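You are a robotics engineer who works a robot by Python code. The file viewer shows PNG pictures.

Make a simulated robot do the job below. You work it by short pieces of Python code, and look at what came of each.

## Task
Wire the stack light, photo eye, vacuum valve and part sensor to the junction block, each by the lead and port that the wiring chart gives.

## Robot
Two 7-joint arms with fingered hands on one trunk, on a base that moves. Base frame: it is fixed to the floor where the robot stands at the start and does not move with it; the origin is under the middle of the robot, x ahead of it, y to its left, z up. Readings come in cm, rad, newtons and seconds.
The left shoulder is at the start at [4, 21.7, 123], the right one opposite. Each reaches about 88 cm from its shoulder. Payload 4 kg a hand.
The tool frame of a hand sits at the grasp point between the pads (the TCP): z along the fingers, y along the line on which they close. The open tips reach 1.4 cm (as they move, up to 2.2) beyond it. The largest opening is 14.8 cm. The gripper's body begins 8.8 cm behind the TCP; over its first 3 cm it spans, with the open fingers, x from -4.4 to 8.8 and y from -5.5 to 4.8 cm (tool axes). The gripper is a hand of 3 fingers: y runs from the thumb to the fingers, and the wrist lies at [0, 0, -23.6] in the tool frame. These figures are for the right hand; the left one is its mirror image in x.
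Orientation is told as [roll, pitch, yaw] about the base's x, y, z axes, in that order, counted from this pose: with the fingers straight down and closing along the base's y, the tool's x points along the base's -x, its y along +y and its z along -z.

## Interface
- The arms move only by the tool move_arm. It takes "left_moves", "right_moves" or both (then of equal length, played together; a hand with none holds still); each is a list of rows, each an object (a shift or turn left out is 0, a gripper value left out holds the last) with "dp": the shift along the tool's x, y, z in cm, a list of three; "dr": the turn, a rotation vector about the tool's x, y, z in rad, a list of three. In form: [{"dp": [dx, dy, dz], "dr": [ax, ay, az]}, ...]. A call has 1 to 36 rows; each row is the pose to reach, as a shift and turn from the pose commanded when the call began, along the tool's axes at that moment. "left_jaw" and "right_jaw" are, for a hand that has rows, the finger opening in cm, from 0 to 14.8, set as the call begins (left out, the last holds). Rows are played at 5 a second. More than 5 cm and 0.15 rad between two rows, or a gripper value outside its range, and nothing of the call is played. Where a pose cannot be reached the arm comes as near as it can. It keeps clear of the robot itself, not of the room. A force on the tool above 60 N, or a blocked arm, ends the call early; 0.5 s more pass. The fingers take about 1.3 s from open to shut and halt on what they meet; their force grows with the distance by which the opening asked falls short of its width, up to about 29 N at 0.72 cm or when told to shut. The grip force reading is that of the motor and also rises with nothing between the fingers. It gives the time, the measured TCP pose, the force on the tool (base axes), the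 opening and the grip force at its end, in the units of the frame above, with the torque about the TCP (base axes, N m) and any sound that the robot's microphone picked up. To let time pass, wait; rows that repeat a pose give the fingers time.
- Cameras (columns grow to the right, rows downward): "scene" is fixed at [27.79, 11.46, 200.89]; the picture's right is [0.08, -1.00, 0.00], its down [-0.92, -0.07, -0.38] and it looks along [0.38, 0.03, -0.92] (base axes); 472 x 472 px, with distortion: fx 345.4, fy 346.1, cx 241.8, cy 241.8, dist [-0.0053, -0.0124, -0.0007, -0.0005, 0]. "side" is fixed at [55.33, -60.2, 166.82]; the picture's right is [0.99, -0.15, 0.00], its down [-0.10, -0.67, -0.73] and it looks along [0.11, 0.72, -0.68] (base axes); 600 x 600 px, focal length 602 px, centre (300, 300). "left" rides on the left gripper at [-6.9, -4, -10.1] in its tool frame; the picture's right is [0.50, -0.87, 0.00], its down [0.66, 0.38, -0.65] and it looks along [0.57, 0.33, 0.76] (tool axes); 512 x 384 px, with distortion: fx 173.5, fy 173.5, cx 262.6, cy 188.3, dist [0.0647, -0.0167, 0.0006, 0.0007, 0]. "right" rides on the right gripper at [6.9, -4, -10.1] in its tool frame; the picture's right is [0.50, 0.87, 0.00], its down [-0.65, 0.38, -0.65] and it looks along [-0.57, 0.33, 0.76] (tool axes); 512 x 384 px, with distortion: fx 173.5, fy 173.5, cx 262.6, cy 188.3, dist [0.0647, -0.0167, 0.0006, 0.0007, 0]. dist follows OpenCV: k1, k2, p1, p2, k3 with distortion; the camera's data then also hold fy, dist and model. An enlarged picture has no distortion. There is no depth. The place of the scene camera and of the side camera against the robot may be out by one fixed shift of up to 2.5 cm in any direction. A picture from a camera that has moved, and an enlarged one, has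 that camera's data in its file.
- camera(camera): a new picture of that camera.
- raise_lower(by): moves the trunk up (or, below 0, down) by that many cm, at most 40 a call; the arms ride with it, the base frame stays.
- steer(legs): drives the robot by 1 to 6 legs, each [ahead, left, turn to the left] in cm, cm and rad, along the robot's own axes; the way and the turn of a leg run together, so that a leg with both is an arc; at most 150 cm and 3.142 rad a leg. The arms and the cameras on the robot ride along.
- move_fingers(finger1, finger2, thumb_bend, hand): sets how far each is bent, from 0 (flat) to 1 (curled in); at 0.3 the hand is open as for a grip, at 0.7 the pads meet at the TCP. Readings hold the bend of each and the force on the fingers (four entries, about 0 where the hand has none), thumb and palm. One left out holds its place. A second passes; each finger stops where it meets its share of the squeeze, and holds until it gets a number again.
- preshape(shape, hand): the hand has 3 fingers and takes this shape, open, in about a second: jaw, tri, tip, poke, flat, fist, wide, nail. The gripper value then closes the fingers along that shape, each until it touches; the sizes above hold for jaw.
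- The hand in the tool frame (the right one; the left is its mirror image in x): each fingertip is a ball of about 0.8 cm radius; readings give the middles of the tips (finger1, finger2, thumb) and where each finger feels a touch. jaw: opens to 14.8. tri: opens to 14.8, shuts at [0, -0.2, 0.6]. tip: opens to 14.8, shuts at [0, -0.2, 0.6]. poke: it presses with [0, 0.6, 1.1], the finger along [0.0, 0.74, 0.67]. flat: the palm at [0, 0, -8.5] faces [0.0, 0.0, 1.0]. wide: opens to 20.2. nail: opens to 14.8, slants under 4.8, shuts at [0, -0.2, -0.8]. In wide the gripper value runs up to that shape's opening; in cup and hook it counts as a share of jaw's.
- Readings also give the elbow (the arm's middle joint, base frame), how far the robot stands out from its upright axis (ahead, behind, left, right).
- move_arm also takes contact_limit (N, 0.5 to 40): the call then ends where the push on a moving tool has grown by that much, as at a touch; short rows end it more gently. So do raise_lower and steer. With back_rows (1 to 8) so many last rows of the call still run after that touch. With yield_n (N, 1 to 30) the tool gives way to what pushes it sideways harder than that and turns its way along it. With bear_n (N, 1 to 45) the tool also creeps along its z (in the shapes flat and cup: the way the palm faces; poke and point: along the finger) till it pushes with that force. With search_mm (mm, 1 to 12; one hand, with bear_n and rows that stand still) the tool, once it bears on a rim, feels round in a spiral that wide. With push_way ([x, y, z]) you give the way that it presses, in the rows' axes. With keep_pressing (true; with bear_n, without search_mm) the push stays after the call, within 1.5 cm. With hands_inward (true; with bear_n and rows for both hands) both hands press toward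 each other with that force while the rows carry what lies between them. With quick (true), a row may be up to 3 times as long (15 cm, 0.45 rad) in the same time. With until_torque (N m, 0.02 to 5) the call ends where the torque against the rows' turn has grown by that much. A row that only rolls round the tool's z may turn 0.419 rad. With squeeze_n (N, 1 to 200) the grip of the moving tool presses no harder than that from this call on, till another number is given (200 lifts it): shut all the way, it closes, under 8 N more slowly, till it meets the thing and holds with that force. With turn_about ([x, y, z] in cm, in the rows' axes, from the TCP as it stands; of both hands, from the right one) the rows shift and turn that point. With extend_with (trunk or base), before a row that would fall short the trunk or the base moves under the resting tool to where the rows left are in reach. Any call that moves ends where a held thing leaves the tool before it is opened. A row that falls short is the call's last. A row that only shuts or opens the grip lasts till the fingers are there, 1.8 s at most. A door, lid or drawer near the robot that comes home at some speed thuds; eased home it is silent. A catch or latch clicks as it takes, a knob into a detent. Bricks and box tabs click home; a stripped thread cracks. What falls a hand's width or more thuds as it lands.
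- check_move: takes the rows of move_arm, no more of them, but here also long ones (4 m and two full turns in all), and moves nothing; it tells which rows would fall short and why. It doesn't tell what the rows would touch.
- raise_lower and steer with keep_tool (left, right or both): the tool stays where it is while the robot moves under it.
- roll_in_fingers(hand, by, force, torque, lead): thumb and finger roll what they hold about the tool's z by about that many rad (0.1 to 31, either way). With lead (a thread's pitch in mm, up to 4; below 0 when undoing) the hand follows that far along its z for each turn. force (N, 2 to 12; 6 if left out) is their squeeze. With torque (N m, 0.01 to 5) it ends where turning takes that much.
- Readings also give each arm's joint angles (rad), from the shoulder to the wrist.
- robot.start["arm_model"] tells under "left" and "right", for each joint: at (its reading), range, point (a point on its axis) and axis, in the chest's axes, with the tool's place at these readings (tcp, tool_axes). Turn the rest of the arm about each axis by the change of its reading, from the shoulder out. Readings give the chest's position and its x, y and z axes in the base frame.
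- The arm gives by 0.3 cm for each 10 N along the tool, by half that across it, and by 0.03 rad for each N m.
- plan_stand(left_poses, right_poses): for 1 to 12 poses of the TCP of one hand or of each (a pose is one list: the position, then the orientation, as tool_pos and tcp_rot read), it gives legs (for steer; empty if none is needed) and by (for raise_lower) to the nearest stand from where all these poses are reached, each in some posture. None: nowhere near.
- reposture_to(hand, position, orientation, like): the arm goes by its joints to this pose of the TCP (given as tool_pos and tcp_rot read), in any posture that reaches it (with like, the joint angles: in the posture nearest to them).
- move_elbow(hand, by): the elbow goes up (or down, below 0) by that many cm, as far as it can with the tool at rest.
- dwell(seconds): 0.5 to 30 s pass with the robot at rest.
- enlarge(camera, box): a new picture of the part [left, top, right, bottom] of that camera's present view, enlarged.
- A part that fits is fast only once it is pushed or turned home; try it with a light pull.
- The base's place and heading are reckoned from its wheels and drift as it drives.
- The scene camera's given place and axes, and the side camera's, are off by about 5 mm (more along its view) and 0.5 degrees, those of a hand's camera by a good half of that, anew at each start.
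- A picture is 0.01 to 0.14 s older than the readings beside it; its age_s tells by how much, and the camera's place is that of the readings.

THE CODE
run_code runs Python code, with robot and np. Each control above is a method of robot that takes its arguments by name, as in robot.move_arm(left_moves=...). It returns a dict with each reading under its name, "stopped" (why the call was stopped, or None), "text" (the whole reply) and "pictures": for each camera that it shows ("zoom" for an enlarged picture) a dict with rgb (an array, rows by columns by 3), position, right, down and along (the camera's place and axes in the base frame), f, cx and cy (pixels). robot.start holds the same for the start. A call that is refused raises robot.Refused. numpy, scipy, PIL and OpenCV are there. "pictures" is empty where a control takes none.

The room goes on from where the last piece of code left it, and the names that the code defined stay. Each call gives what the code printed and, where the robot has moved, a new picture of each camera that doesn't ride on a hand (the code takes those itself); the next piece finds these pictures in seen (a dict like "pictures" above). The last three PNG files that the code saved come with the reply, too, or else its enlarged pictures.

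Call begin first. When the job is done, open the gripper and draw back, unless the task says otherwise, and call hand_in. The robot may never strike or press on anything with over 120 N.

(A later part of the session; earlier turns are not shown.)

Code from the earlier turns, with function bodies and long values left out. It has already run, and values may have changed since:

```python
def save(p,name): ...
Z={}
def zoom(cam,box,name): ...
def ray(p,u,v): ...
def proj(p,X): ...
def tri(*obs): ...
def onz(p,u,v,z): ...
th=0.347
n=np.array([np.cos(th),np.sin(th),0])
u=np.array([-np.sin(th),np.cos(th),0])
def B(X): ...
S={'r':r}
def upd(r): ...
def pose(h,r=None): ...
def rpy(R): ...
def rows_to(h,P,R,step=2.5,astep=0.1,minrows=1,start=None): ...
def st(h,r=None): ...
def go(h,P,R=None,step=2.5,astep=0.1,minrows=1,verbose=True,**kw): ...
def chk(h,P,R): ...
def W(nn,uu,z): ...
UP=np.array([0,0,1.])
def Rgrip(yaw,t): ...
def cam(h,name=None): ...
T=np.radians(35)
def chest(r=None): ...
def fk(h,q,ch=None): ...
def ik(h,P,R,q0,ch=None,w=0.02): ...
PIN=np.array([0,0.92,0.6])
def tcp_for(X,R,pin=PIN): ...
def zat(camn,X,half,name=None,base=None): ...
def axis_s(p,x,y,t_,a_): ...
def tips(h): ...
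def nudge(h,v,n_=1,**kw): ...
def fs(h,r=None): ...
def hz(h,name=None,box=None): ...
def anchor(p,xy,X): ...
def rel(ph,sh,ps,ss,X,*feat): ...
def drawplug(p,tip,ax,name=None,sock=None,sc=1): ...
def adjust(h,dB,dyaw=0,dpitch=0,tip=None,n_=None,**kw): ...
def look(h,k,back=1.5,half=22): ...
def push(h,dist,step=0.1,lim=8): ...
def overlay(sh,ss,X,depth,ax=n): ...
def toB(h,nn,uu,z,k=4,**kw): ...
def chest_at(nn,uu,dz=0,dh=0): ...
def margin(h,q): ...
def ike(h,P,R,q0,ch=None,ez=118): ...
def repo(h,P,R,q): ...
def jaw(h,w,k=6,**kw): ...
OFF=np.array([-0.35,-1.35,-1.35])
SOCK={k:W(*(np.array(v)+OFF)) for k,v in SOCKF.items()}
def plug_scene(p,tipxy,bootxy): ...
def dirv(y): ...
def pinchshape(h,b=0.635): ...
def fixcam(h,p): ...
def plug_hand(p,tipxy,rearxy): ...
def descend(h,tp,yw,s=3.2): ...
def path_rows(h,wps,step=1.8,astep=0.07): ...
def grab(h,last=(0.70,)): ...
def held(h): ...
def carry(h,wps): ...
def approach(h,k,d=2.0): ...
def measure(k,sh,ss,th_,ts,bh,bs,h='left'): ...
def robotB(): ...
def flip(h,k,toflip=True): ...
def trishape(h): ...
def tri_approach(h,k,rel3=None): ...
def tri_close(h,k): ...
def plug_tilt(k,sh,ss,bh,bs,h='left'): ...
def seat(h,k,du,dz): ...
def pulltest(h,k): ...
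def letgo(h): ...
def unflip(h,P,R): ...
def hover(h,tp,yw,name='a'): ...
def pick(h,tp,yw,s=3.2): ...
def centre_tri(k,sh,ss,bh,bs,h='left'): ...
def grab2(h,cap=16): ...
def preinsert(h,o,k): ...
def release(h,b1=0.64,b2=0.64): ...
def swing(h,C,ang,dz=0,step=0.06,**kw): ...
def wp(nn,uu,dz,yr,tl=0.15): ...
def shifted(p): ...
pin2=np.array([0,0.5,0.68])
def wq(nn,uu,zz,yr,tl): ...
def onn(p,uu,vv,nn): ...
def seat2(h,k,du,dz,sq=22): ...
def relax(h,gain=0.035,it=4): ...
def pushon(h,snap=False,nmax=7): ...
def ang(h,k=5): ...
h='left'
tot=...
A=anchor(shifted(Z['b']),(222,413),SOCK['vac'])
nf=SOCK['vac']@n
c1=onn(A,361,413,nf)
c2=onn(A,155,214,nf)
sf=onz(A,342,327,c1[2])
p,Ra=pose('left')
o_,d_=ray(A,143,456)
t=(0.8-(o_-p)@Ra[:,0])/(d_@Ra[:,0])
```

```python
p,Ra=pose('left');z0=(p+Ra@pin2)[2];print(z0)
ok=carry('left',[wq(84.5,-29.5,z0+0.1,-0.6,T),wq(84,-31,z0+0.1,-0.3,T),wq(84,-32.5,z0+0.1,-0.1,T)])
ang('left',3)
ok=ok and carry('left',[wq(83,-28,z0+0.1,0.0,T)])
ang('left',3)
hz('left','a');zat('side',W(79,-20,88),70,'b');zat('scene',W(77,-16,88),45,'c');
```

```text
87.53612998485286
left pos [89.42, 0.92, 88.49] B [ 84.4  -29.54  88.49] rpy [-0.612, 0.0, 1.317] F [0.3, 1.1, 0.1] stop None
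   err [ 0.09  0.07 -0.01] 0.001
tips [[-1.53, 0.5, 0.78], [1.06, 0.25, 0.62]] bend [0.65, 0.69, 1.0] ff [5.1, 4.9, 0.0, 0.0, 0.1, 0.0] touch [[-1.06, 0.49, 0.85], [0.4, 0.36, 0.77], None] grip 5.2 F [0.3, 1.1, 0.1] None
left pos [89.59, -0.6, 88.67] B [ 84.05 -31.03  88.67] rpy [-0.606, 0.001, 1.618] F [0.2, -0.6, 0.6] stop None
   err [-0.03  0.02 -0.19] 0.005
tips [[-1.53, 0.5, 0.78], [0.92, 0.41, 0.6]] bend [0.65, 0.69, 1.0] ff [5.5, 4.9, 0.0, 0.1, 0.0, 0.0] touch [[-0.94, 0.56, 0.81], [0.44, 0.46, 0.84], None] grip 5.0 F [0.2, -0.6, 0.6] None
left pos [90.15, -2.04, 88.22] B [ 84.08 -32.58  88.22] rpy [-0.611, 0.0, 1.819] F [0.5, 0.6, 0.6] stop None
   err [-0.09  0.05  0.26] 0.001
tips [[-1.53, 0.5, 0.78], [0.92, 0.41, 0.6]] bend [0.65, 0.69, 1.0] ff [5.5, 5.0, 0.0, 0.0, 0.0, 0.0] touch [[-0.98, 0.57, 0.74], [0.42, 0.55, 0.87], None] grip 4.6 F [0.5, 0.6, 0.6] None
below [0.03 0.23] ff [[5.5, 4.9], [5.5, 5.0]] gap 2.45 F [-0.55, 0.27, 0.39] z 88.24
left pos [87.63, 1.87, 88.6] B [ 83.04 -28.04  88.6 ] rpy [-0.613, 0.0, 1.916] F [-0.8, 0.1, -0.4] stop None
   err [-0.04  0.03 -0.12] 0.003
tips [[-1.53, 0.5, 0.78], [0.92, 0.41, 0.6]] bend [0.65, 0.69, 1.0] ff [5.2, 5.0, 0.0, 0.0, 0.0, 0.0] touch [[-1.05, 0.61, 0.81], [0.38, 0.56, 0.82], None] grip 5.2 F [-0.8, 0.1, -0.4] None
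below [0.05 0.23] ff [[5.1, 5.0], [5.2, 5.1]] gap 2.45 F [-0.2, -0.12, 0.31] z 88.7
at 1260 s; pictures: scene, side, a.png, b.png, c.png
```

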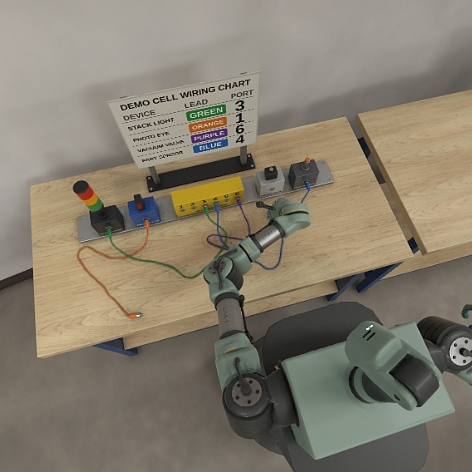

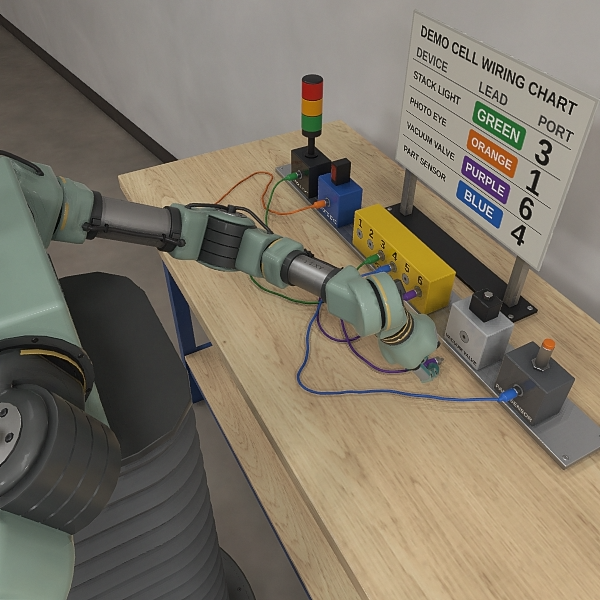

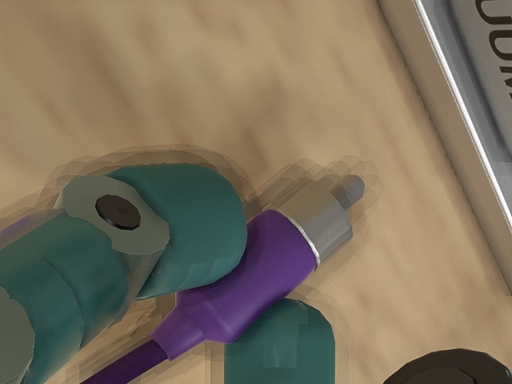

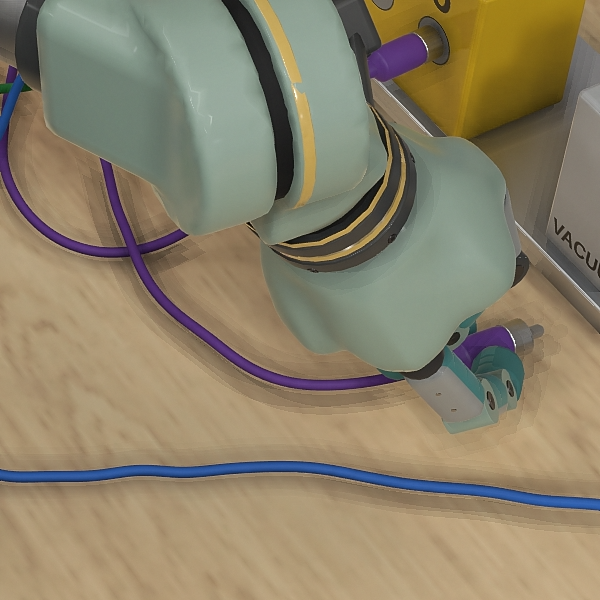

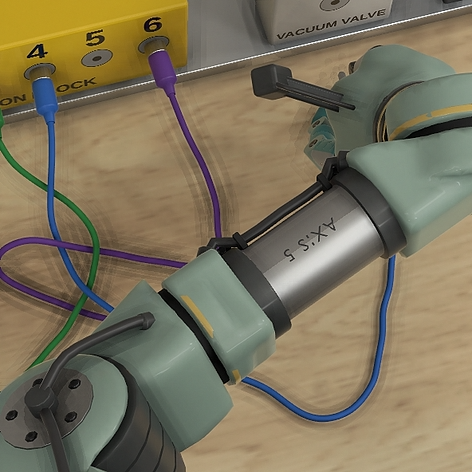

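```python
h='left'
nudge(h,-UP*1.2,12,contact_limit=2.0);st(h)
upd(robot.move_fingers(finger1=0.645,finger2=0.645,hand=h));upd(robot.dwell(seconds=0.6));fs(h)
p,Ra=pose(h);c=p+Ra@np.array([0,0.95,0.6])+UP*0.3
T2=0.36;R=Rgrip(th-0.1,T2)
go(h,tcp_for(c,R),R,step=0.3,astep=0.04,contact_limit=4)
upd(robot.move_elbow(hand=h,by=5));print(S['r']['left_joint angles'],B(np.array(S['r']['left_elbow'])))
Z['a']=fixcam(h,hz(h,'a'));zat('side',c-W(*OFF),30,'b');
```

```text
left pos [87.66, 2.01, 87.85] B [ 83.12 -27.92  87.85] rpy [-0.61, -0.002, 1.914] F [-0.4, 0.1, 0.3] stop stopped in row 10 (left hand): the force on the tool changed by as much as was asked; the commanded pose now lies on the row's line, as far along as the tool got
tips [[-1.6, 0.81, 0.56], [1.59, 0.62, 0.5]] bend [0.65, 0.65, 1.0] ff [1.2, 0.1, 0.0, 0.1, 0.0, 0.0] touch [[-1.2, 1.11, 1.38], None, None] grip 0.7 F [-0.9, 0.3, 1.2] None
left pos [87.82, 2.04, 88.01] B [ 83.28 -27.95  88.01] rpy [-0.368, 0.004, 1.82] F [-0.3, 0.5, -0.3] stop None
   err [-0.07 -0.07 -0.06] 0.009
[1.281, 0.002, -1.543, 1.127, 1.417, -1.527, -1.6] [ 60.35  -3.13 113.86]
at 1268 s; pictures: scene, side, a.png, b.png
```

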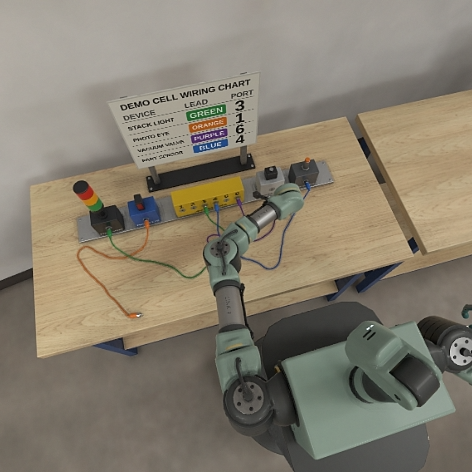

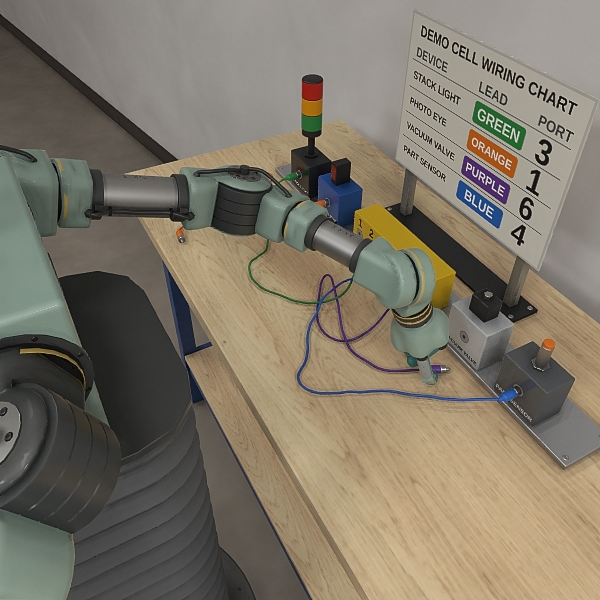

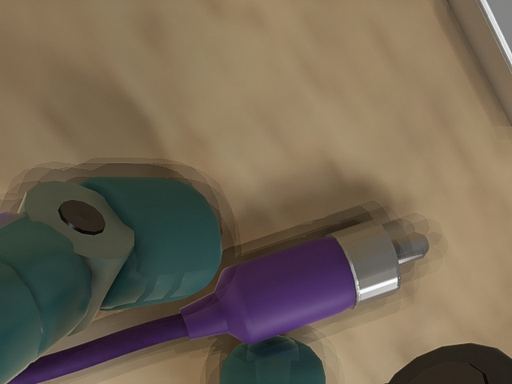

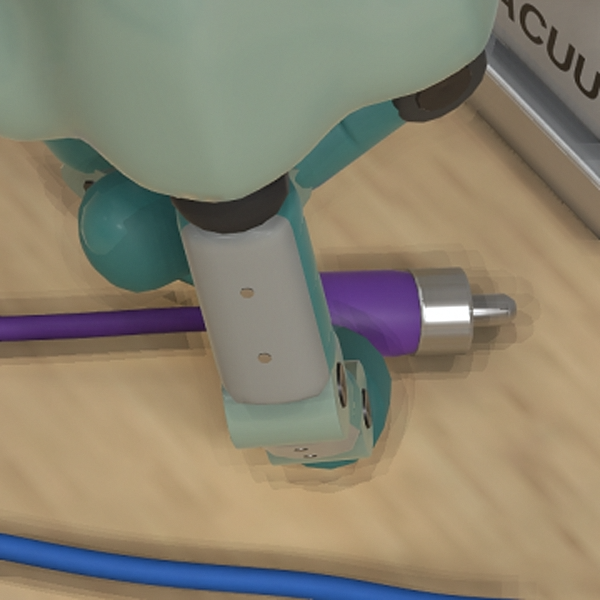

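```python
tp,yw=plug_hand(Z['a'],(426,243),(184,323))
yh=yw+0.08
R=Rgrip(yh,T2);G=tp-3.35*dirv(yw)
p,Ra=pose(h);zc=(p+Ra@PIN)[2];G[2]=zc
go(h,tcp_for(G,R),R,step=0.3,astep=0.04,contact_limit=4)
Z['a']=fixcam(h,hz(h,'a'))
nudge(h,[0,0,0],1,squeeze_n=9)
upd(robot.move_fingers(finger1=0.65,finger2=0.65,hand=h))
nudge(h,-UP*1.2,12,contact_limit=3.0);st(h);fs(h)
upd(robot.move_fingers(finger1=0.70,finger2=0.70,hand=h));upd(robot.dwell(seconds=1.2));fs(h);st(h)
nudge(h,[0,0,0],1,squeeze_n=16)
for b_ in (0.71,0.72,0.725):
    upd(robot.move_fingers(finger1=b_,finger2=b_,hand=h));upd(robot.dwell(seconds=1));fs(h)
    if min(S['r'][h+'_finger forces'][:2])>6.0: break
st(h)
nudge(h,UP*0.8,4);ang(h,4)
hz(h,'b');
```

```text
tip [ 86.22 -29.95  86.65] len 5.0 yaw rel -0.464
left pos [88.6, 1.43, 88.01] B [ 83.81 -28.79  88.01] rpy [-0.355, 0.003, 1.535] F [-0.2, 0.6, -0.3] stop None
   err [-0.01  0.09 -0.01] 0.006
left pos [88.66, 1.47, 87.74] B [ 83.88 -28.77  87.74] rpy [-0.355, 0.003, 1.536] F [1.0, 0.1, 3.2] stop stopped in row 6 (left hand): the force on the tool changed by as much as was asked; the commanded pose now lies on the row's line, as far along as the tool got
tips [[-1.37, 0.9, 0.68], [1.5, 0.92, 0.59]] bend [0.65, 0.65, 1.0] ff [1.7, 1.7, 0.0, 0.0, 0.0, 0.1] touch [[-0.96, 1.24, 1.24], [1.08, 1.17, 1.41], None] grip 2.1 F [1.0, 0.1, 3.2] stopped in row 6 (left hand): the force on the tool changed by as much as was asked; the commanded pose now lies on the row's line, as far along as the tool got
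tips [[-1.4, 0.72, 0.72], [1.5, 0.77, 0.66]] bend [0.66, 0.65, 1.0] ff [1.8, 2.3, 0.1, 0.0, 0.0, 0.0] touch [[-0.85, 0.89, 1.05], [0.88, 0.87, 1.16], None] grip 2.6 F [0.8, -1.1, 2.8] None
left pos [88.47, 1.44, 87.89] B [ 83.69 -28.73  87.89] rpy [-0.355, 0.003, 1.535] F [-0.36, -0.27, 2.35] stop None
tips [[-1.35, 0.54, 0.78], [1.4, 0.55, 0.81]] bend [0.66, 0.65, 1.0] ff [3.3, 6.6, 0.0, 0.0, 0.1, 0.0] touch [[-0.7, 0.64, 0.8], [0.85, 0.76, 1.27], None] grip 5.2 F [-2.6, -0.4, 3.8] None
tips [[-1.19, 0.36, 0.77], [1.28, 0.42, 0.68]] bend [0.67, 0.66, 1.0] ff [6.5, 6.3, 0.1, 0.1, 0.0, 0.0] touch [[-0.69, 0.5, 0.79], [0.78, 0.38, 0.84], None] grip 6.7 F [-0.4, 1.1, 0.9] None
left pos [88.49, 1.42, 87.78] B [ 83.7  -28.76  87.78] rpy [-0.354, 0.005, 1.536] F [-0.36, -0.05, 1.26] stop None
below [0.06 0.08] ff [[5.9, 6.0], [6.1, 5.9]] gap 2.47 F [0.54, -0.46, -0.1] z 88.67
at 1283 s; pictures: scene, side, a.png, b.png
```

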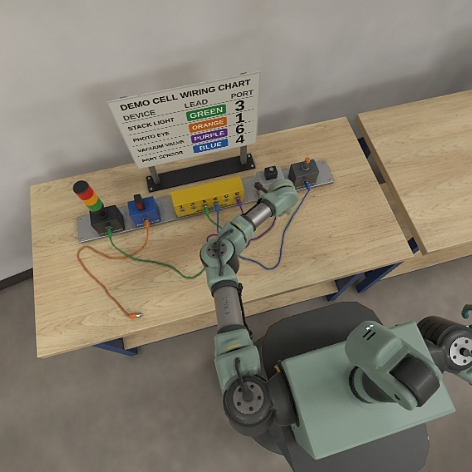

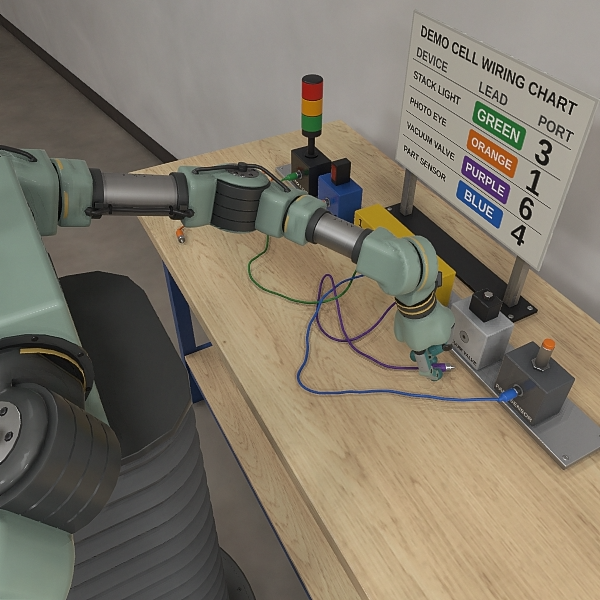

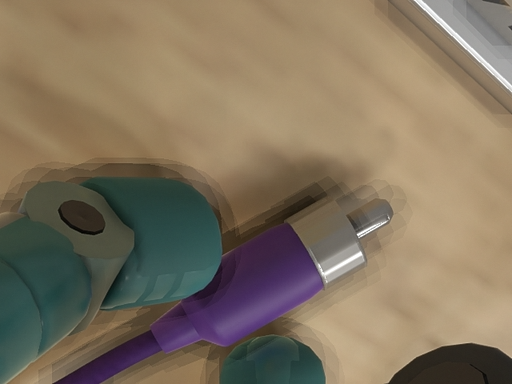

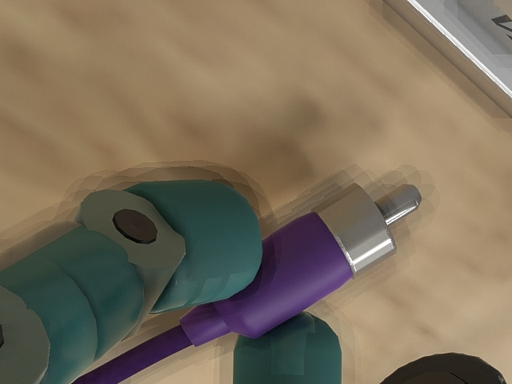

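```python
p,Ra=pose('left');z0=(p+Ra@pin2)[2]
ok=carry('left',[wq(83.2,-28,z0,0.1,T2)]);ang('left',3)
hz('left','c')
TIP=np.array([0,-2.81,1.94]);Rin=Rgrip(th+0.1,0.34)
if ok and min(S['r']['left_finger forces'][:2])>5:
    carry('left',[(tcp_for(SOCK['vac']-2.8*n,Rin,TIP),Rin)])
    go('left',tcp_for(SOCK['vac']-1.6*n+UP*0.15,Rin,TIP),Rin,step=0.4,contact_limit=3);fs('left')
    look('left','vac',back=2.0)
```

```text
left pos [88.09, 2.05, 88.56] B [ 83.54 -28.03  88.56] rpy [-0.361, -0.004, 2.022] F [-0.3, 0.0, -0.6] stop None
   err [-0.12  0.01  0.11] 0.006
tips [[-1.19, 0.36, 0.77], [1.28, 0.42, 0.68]] bend [0.67, 0.66, 1.0] ff [6.1, 6.0, 0.0, 0.0, 0.0, 0.1] touch [[-0.71, 0.52, 0.69], [0.77, 0.37, 0.81], None] grip 6.0 F [-0.3, 0.0, -0.6] None
below [0.07 0.13] ff [[6.2, 6.0], [6.1, 6.0]] gap 2.47 F [0.05, 0.06, -0.53] z 88.57
left pos [88.04, 1.89, 92.19] B [ 83.44 -28.16  92.19] rpy [-0.34, 0.001, 2.018] F [-0.4, 0.1, -0.5] stop None
   err [ 0.08 -0.05  0.1 ] 0.001
tips [[-1.19, 0.36, 0.77], [1.28, 0.42, 0.68]] bend [0.67, 0.66, 1.0] ff [5.9, 5.9, 0.1, 0.1, 0.0, 0.1] touch [[-0.64, 0.52, 0.84], [0.74, 0.38, 0.82], None] grip 5.9 F [-0.4, 0.1, -0.5] None
left pos [89.33, 2.06, 92.73] B [ 84.71 -28.44  92.73] rpy [-0.34, 0.001, 2.018] F [0.1, -0.1, 0.3] stop None
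   err [-0.08  0.19 -0.29] 0.001
tips [[-1.19, 0.36, 0.77], [1.28, 0.42, 0.68]] bend [0.67, 0.66, 1.0] ff [6.1, 5.9, 0.0, 0.0, 0.0, 0.0] touch [[-0.75, 0.45, 0.82], [0.76, 0.45, 0.82], None] grip 6.3 F [0.1, -0.1, 0.3] None
at 1290 s; pictures: scene, side, c.png, a.png, b.png
```

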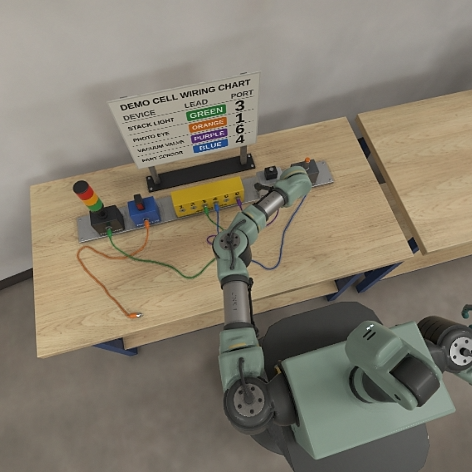

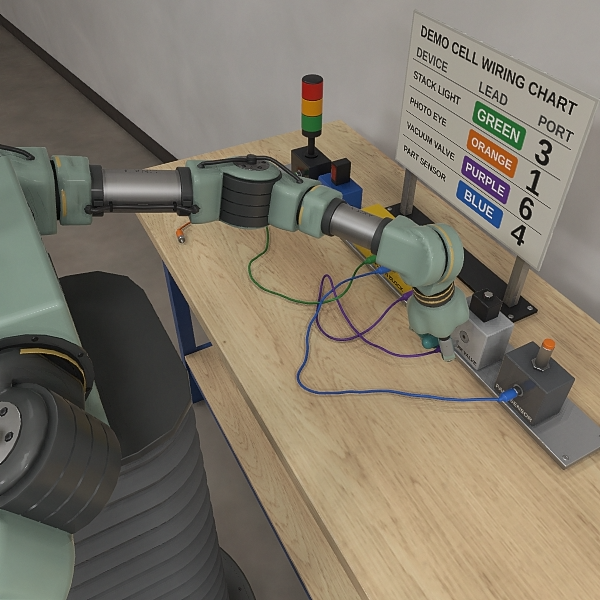

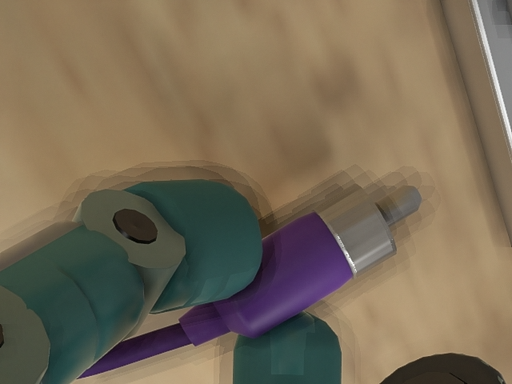

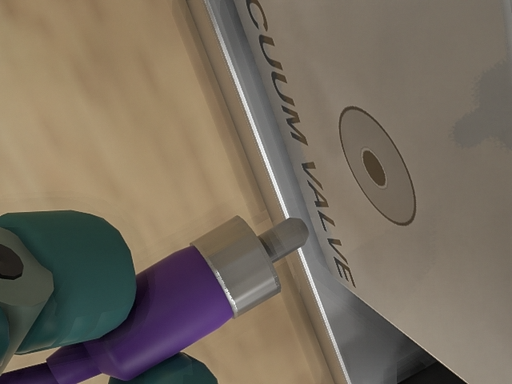

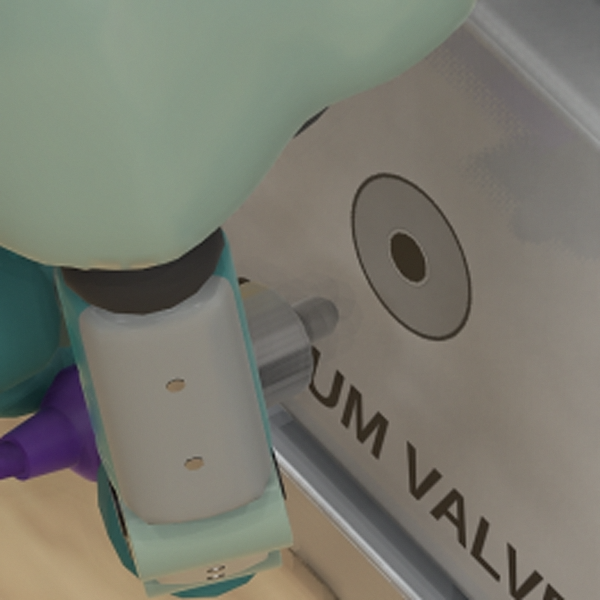

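```python
o,ya,pi_=measure('vac',(373,167),(407,256),(304,229),(334,312),(53,366),(22,457))
```

```text
hand cam shift [ 0.24  0.22 -0.02]
rel [-1.48 -0.35  0.05] [0.02, 0.02]
rel [-6.32 -0.31 -0.11] [0.1, 0.1]
len 4.85 yaw -0.009 pitch 0.033
at 1290 s; pictures: d.png
```

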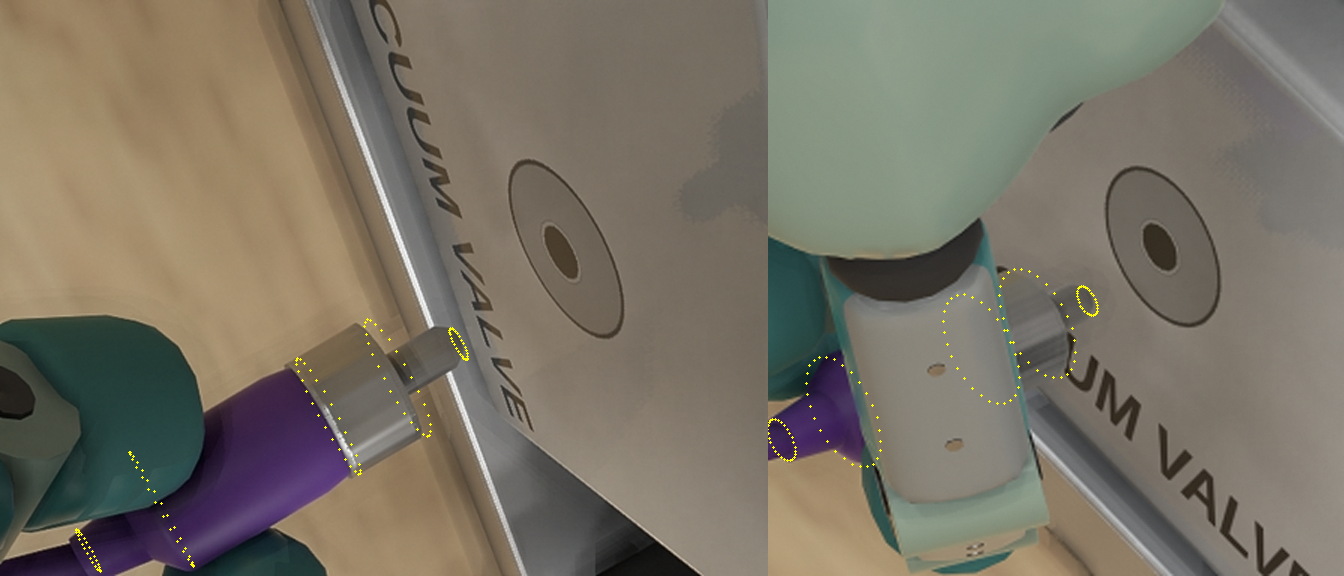

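```python
adjust('left',(-0.8-o[0],-o[1],-o[2]),0,-0.03);fs('left');look('left','vac',back=2.0);
```

```text
tips [[-1.19, 0.36, 0.77], [1.28, 0.42, 0.68]] bend [0.67, 0.66, 1.0] ff [6.0, 5.9, 0.0, 0.0, 0.1, 0.0] touch [[-0.71, 0.49, 0.82], [0.82, 0.34, 0.79], None] grip 5.5 F [0.3, -0.5, -0.2] None
at 1290 s; pictures: scene, side, a.png, b.png
```

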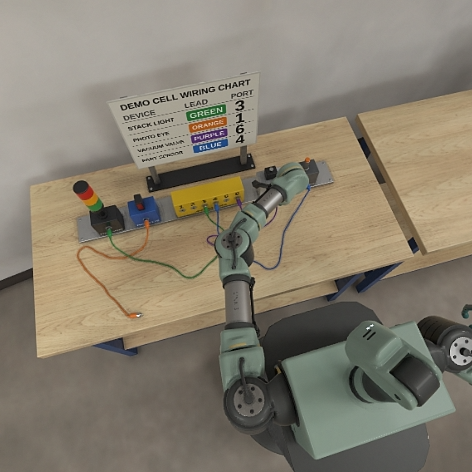

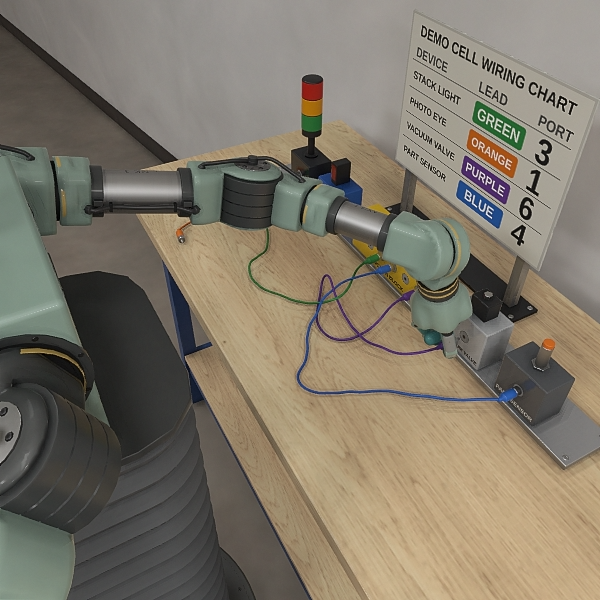

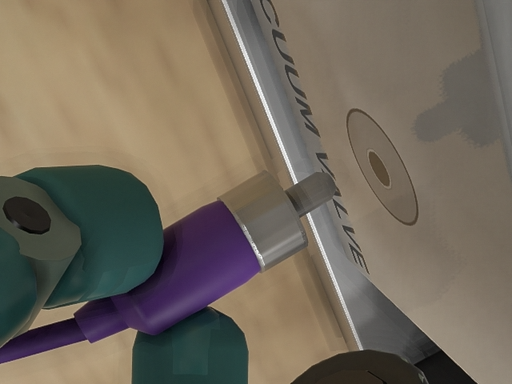

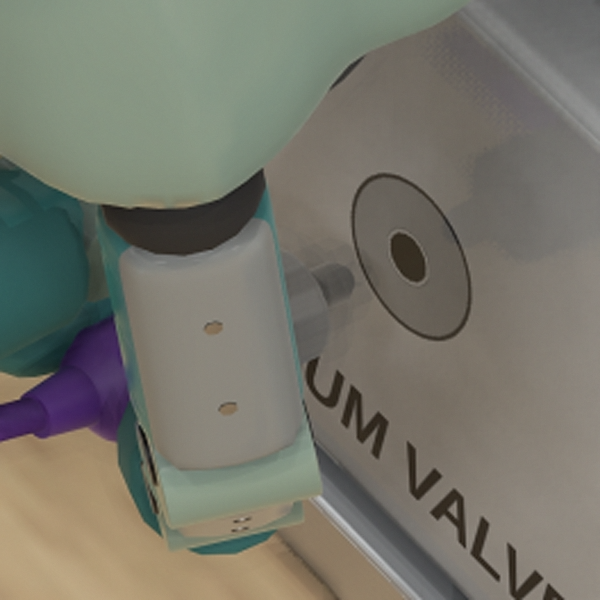

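```python
o,ya,pi_=measure('vac',(378,168),(407,256),(332,183),(351,277),(81,323),(38,417))
if abs(ya)<0.07 and abs(pi_)<0.07: preinsert('left',o,'vac')
```

```text
hand cam shift [ 0.22  0.22 -0.06]
rel [-0.79  0.12 -0.11] [0.02, 0.02]
rel [-5.72  0.12 -0.11] [0.08, 0.08]
len 4.93 yaw -0.001 pitch 0.002
push 0.35 TCP [ 86.1  -28.09  92.63] F [-0.17  0.22  0.1 ] ff [6.0, 5.9] tips [[-1.19, 0.36, 0.77], [1.28, 0.42, 0.68]]  []
push 0.35 TCP [ 86.46 -28.18  92.71] F [-2.47  0.28  0.03] ff [6.3, 5.9] tips [[-1.32, 0.52, 0.72], [1.24, 0.45, 0.66]]  []
push 0.25 TCP [ 86.67 -28.11  92.74] F [-3.76  0.24 -0.03] ff [6.3, 6.1] tips [[-1.27, 0.65, 0.84], [1.31, 0.56, 0.7]]  []
push 0.25 TCP [ 86.77 -28.21  92.88] F [-5.24  0.3   0.39] ff [6.6, 6.0] tips [[-1.25, 0.69, 0.84], [1.26, 0.66, 0.81]]  []
push 0.25 TCP [ 87.05 -28.    92.97] F [-2.58  0.31  0.64] ff [4.8, 4.5] tips [[-1.13, 0.58, 0.7], [0.97, 0.64, 0.71]]  []
push 0.25 TCP [ 87.33 -28.15  92.87] F [-4.89  0.16  1.21] ff [6.0, 5.1] tips [[-1.16, 0.76, 0.71], [0.99, 0.66, 0.6]]  []
push 0.25 TCP [ 87.62 -28.15  92.95] F [-4.76  0.41  1.25] ff [6.0, 5.1] tips [[-1.31, 0.78, 0.8], [0.99, 0.66, 0.6]]  []
at 1304 s; pictures: scene, side, d.png, a.png, b.png
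```

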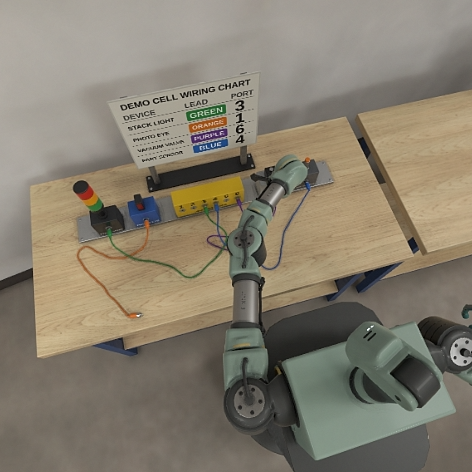

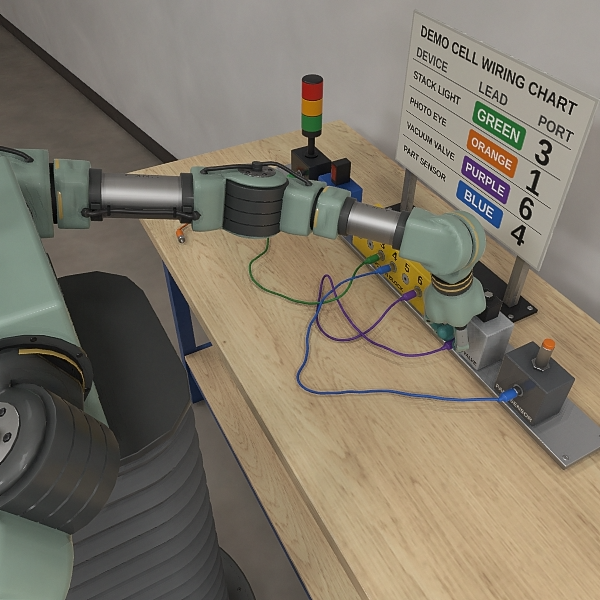

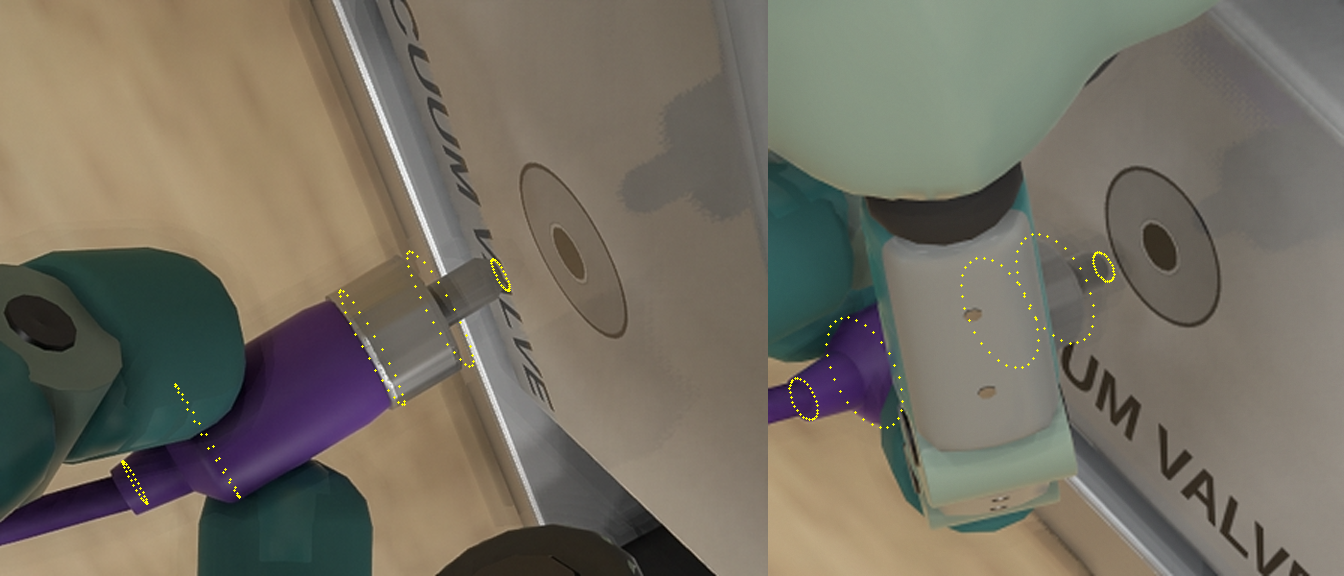

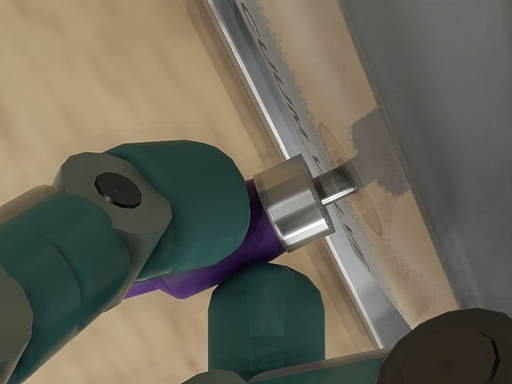

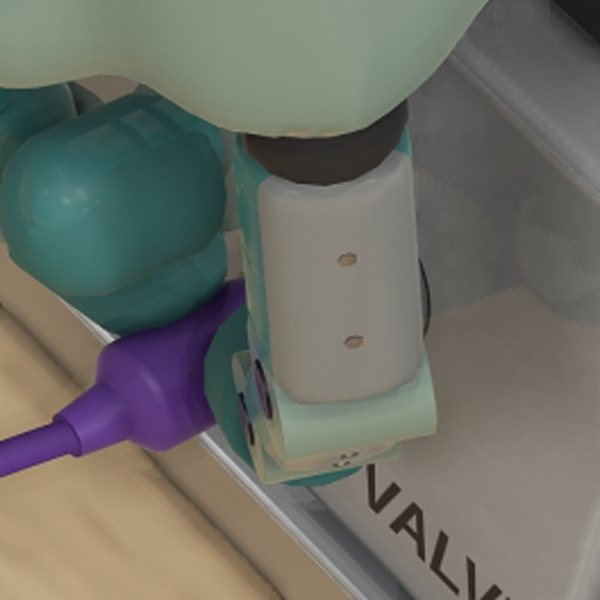

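```python
zat('side',SOCK['vac']-2.0*n-W(*OFF),22,'b')
Bc=anchor(shifted(Z['b']),(407,256),SOCK['vac'])
Z['a']=zat('left',SOCK['vac']-2.5*n,36,'a')
print(proj(Bc,SOCK['vac']-4.5*n),proj(Bc,SOCK['vac']-4.5*n-UP*0.5),proj(Bc,SOCK['vac']-4.5*n-u*0.5))
zat('scene',SOCK['vac']-2.0*n-W(*OFF),15,'c');ang('left',2)
```

```text
[118.74 382.98] [112.19 410.62] [144.44 409.5 ]
below [0.62 0.97] ff [[6.0, 5.1], [6.0, 5.0]] gap 2.3 F [-4.76, -1.32, 1.24] z 92.95
at 1305 s; pictures: scene, side, b.png, a.png, c.png
```

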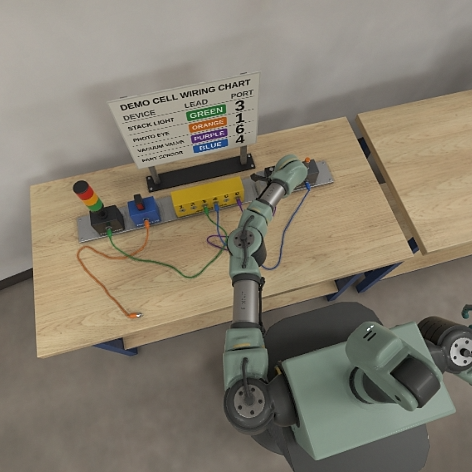

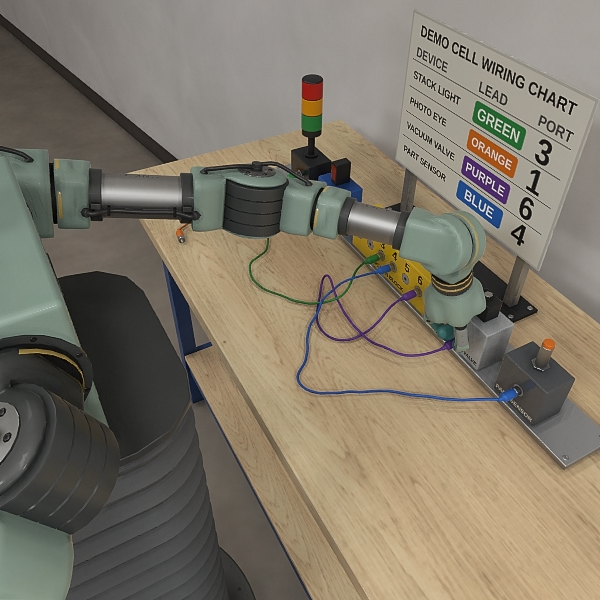

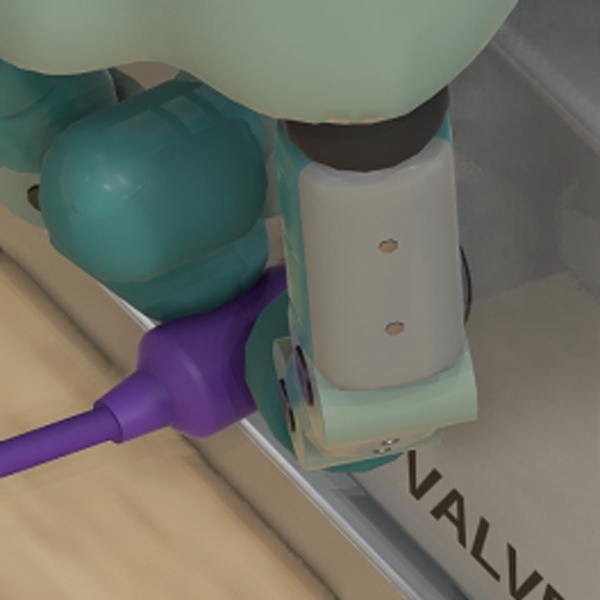

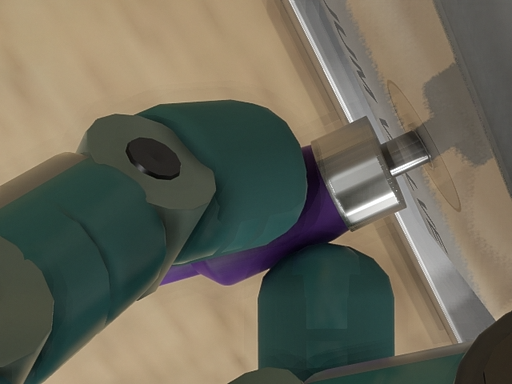

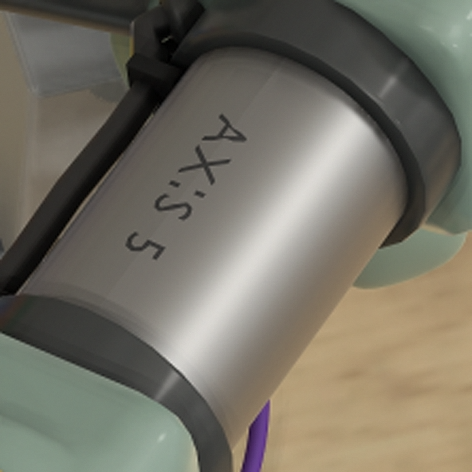

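```python
h='left'
nudge(h,-n*0.2+UP*0.1,3);upd(robot.dwell(seconds=0.5));st(h)
upd(robot.move_fingers(finger1=0.64,finger2=0.64,hand=h));upd(robot.dwell(seconds=0.5));fs(h);st(h)
zat('side',SOCK['vac']-2.0*n-W(*OFF),22,'b')
Z['a']=zat('left',SOCK['vac']-2.5*n,36,'a')
```

```text
left pos [91.85, 3.37, 92.99] B [ 87.52 -28.07  92.99] rpy [-0.309, -0.005, 2.017] F [-0.59, -0.28, -0.07] stop None
tips [[-1.61, 0.98, 0.62], [1.61, 0.89, 0.66]] bend [0.64, 0.64, 1.0] ff [0.0, 0.0, 0.1, 0.1, 0.1, 0.1] touch None grip 0.1 F [-0.3, 0.5, 0.7] None
left pos [91.86, 3.37, 92.99] B [ 87.53 -28.07  92.99] rpy [-0.309, -0.004, 2.016] F [-0.22, 0.17, -0.2] stop None
at 1308 s; pictures: scene, side, b.png, a.png
```

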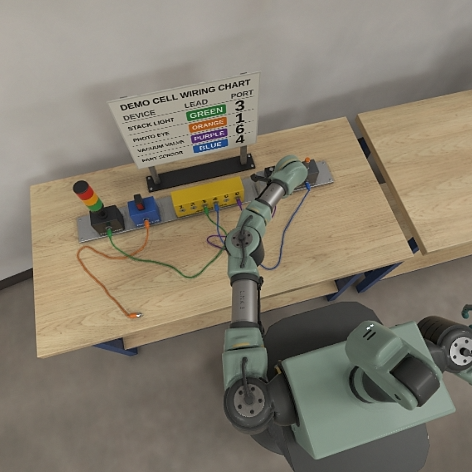

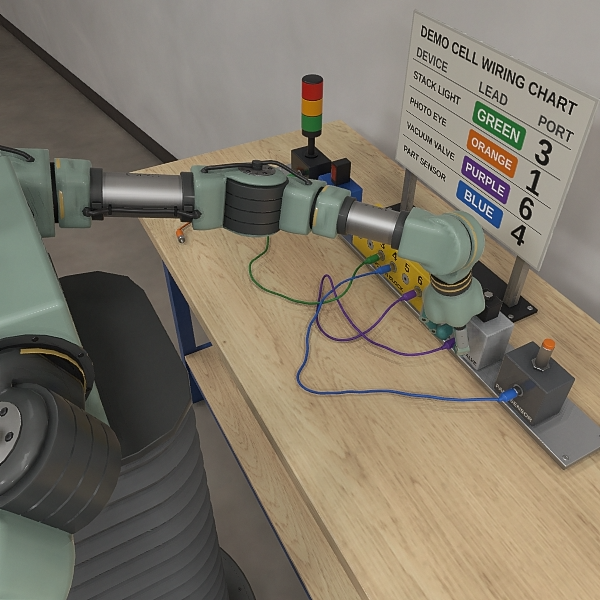

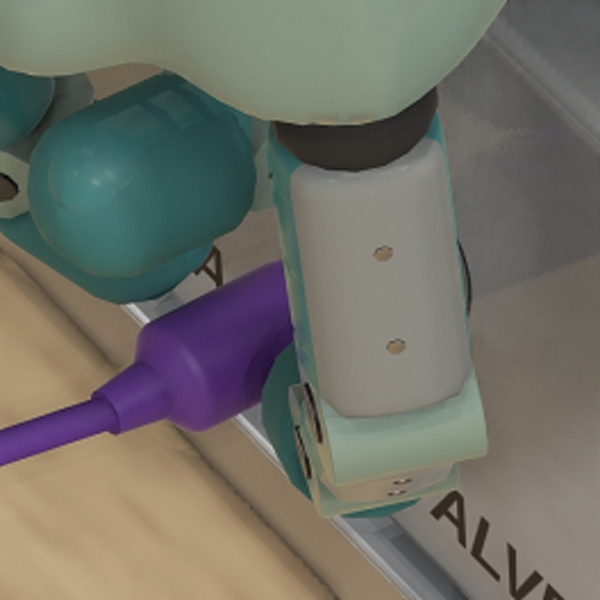

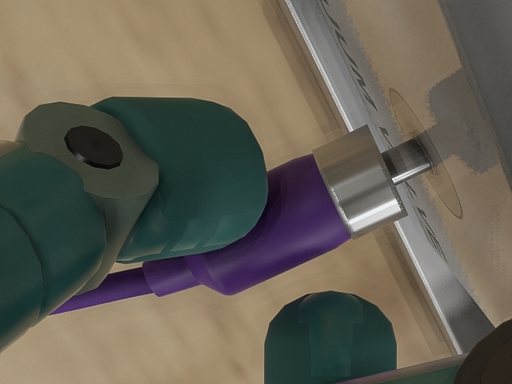

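```python
nudge(h,W(-0.7,-0.05,-0.9),5,contact_limit=3);st(h);fs(h)
nudge(h,[0,0,0],1,squeeze_n=9)
for b_ in (0.655,0.675,0.70):
    upd(robot.move_fingers(finger1=b_,finger2=b_,hand=h));upd(robot.dwell(seconds=0.6));fs(h)
nudge(h,[0,0,0],1,squeeze_n=16)
for b_ in (0.71,0.72):
    upd(robot.move_fingers(finger1=b_,finger2=b_,hand=h));upd(robot.dwell(seconds=0.8));fs(h)
    if min(S['r'][h+'_finger forces'][:2])>5.8: break
ang(h,2)
zat('side',SOCK['vac']-2.0*n-W(*OFF),22,'b')
Z['a']=zat('left',SOCK['vac']-2.5*n,36,'a')
```

```text
left pos [91.15, 3.09, 92.06] B [ 86.77 -28.09  92.06] rpy [-0.311, -0.004, 2.017] F [0.4, 0.1, 1.0] stop None
tips [[-1.65, 1.01, 0.54], [1.61, 0.89, 0.66]] bend [0.64, 0.64, 1.0] ff [0.3, 0.0, 0.1, 0.0, 0.0, 0.0] touch None grip 0.2 F [0.4, 0.1, 1.0] None
tips [[-1.45, 0.93, 0.59], [1.5, 0.83, 0.59]] bend [0.65, 0.65, 1.0] ff [0.4, 0.1, 0.0, 0.0, 0.1, 0.1] touch [[-0.83, 0.97, 0.57], None, None] grip 0.1 F [-0.6, 0.4, 0.3] None
tips [[-1.37, 0.79, 0.66], [1.24, 0.71, 0.66]] bend [0.65, 0.66, 1.0] ff [3.5, 3.1, 0.0, 0.0, 0.1, 0.0] touch [[-0.81, 0.77, 0.65], [0.66, 0.7, 0.69], None] grip 3.5 F [-2.3, -0.6, 0.7] None
tips [[-1.41, 0.79, 0.78], [1.22, 0.67, 0.77]] bend [0.64, 0.65, 1.0] ff [1.9, 2.0, 0.0, 0.0, 0.0, 0.0] touch [[-0.84, 0.78, 0.77], [0.67, 0.68, 0.88], None] grip 1.5 F [-1.9, -0.9, 1.6] None
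tips [[-1.33, 0.68, 0.92], [1.18, 0.63, 0.82]] bend [0.65, 0.66, 1.0] ff [5.4, 5.4, 0.0, 0.1, 0.1, 0.0] touch [[-0.89, 0.66, 0.82], [0.72, 0.62, 0.81], None] grip 6.1 F [-2.9, -0.3, 0.1] None
tips [[-1.44, 0.52, 0.74], [1.18, 0.63, 0.82]] bend [0.65, 0.66, 1.0] ff [6.3, 6.3, 0.0, 0.1, 0.0, 0.0] touch [[-0.77, 0.6, 0.74], [0.73, 0.44, 0.79], None] grip 6.5 F [-4.7, -1.8, 0.6] None
below [ 0.07 -0.02] ff [[6.3, 6.3], [6.2, 6.3]] gap 2.62 F [-3.75, -1.11, 0.16] z 91.9
at 1320 s; pictures: scene, side, b.png, a.png
```

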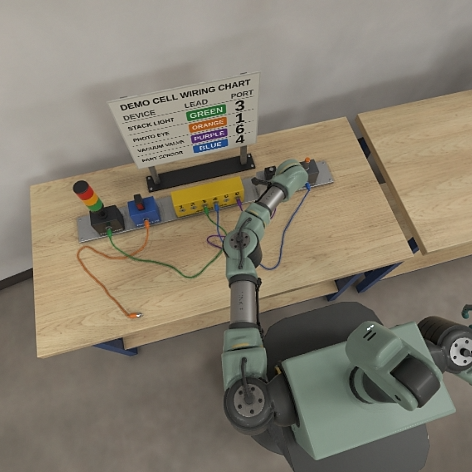

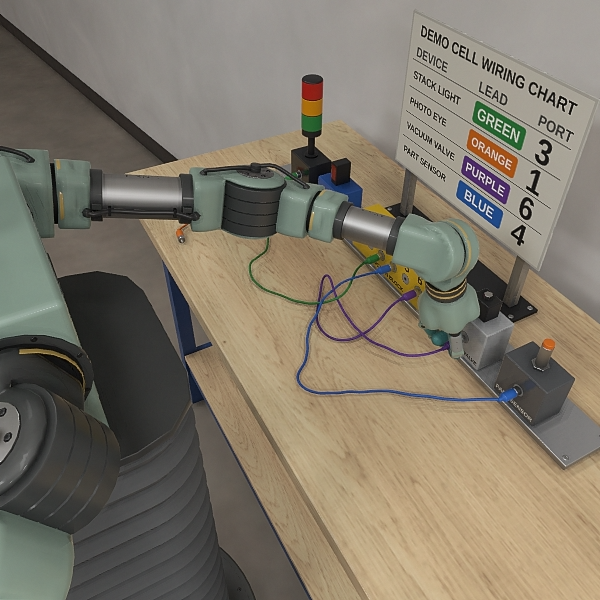

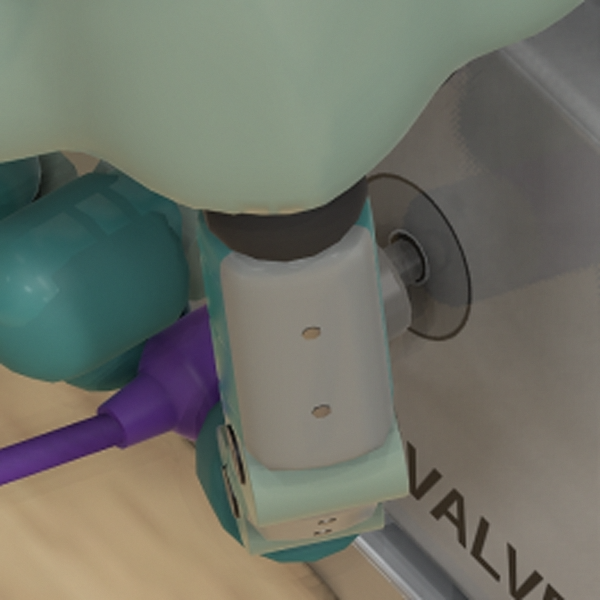

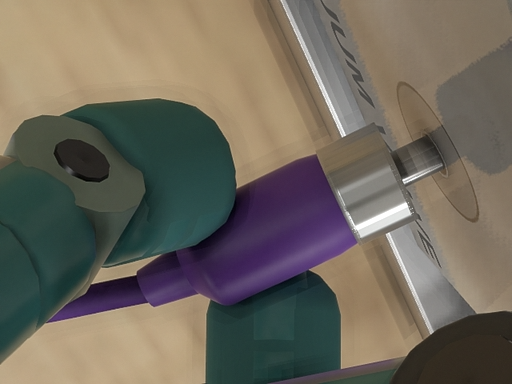

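```python
nudge(h,UP*0.55,5);r=upd(robot.dwell(seconds=0.6));st(h);fs(h)
for i in range(4):
    F=B(np.array(S['r'][h+'_mean force']))
    if F[0]<-5.6: break
    push(h,0.15,lim=5)
zat('side',SOCK['vac']-2.0*n-W(*OFF),22,'b')
Z['a']=zat('left',SOCK['vac']-2.5*n,36,'a')
```

```text
left pos [91.11, 2.96, 92.5] B [ 86.69 -28.2   92.5 ] rpy [-0.307, -0.005, 2.017] F [-3.98, -1.45, -1.0] stop None
tips [[-1.44, 0.52, 0.74], [1.18, 0.63, 0.82]] bend [0.65, 0.66, 1.0] ff [6.3, 6.1, 0.0, 0.1, 0.0, 0.0] touch [[-0.77, 0.74, 0.69], [0.69, 0.52, 0.8], None] grip 6.4 F [-4.0, -0.9, -0.7] None
push 0.15 TCP [ 86.78 -28.14  92.53] F [-5.72 -0.06 -0.91] ff [6.6, 6.4] tips [[-1.44, 0.71, 0.89], [1.21, 0.69, 0.82]]  []
at 1323 s; pictures: scene, side, b.png, a.png
```

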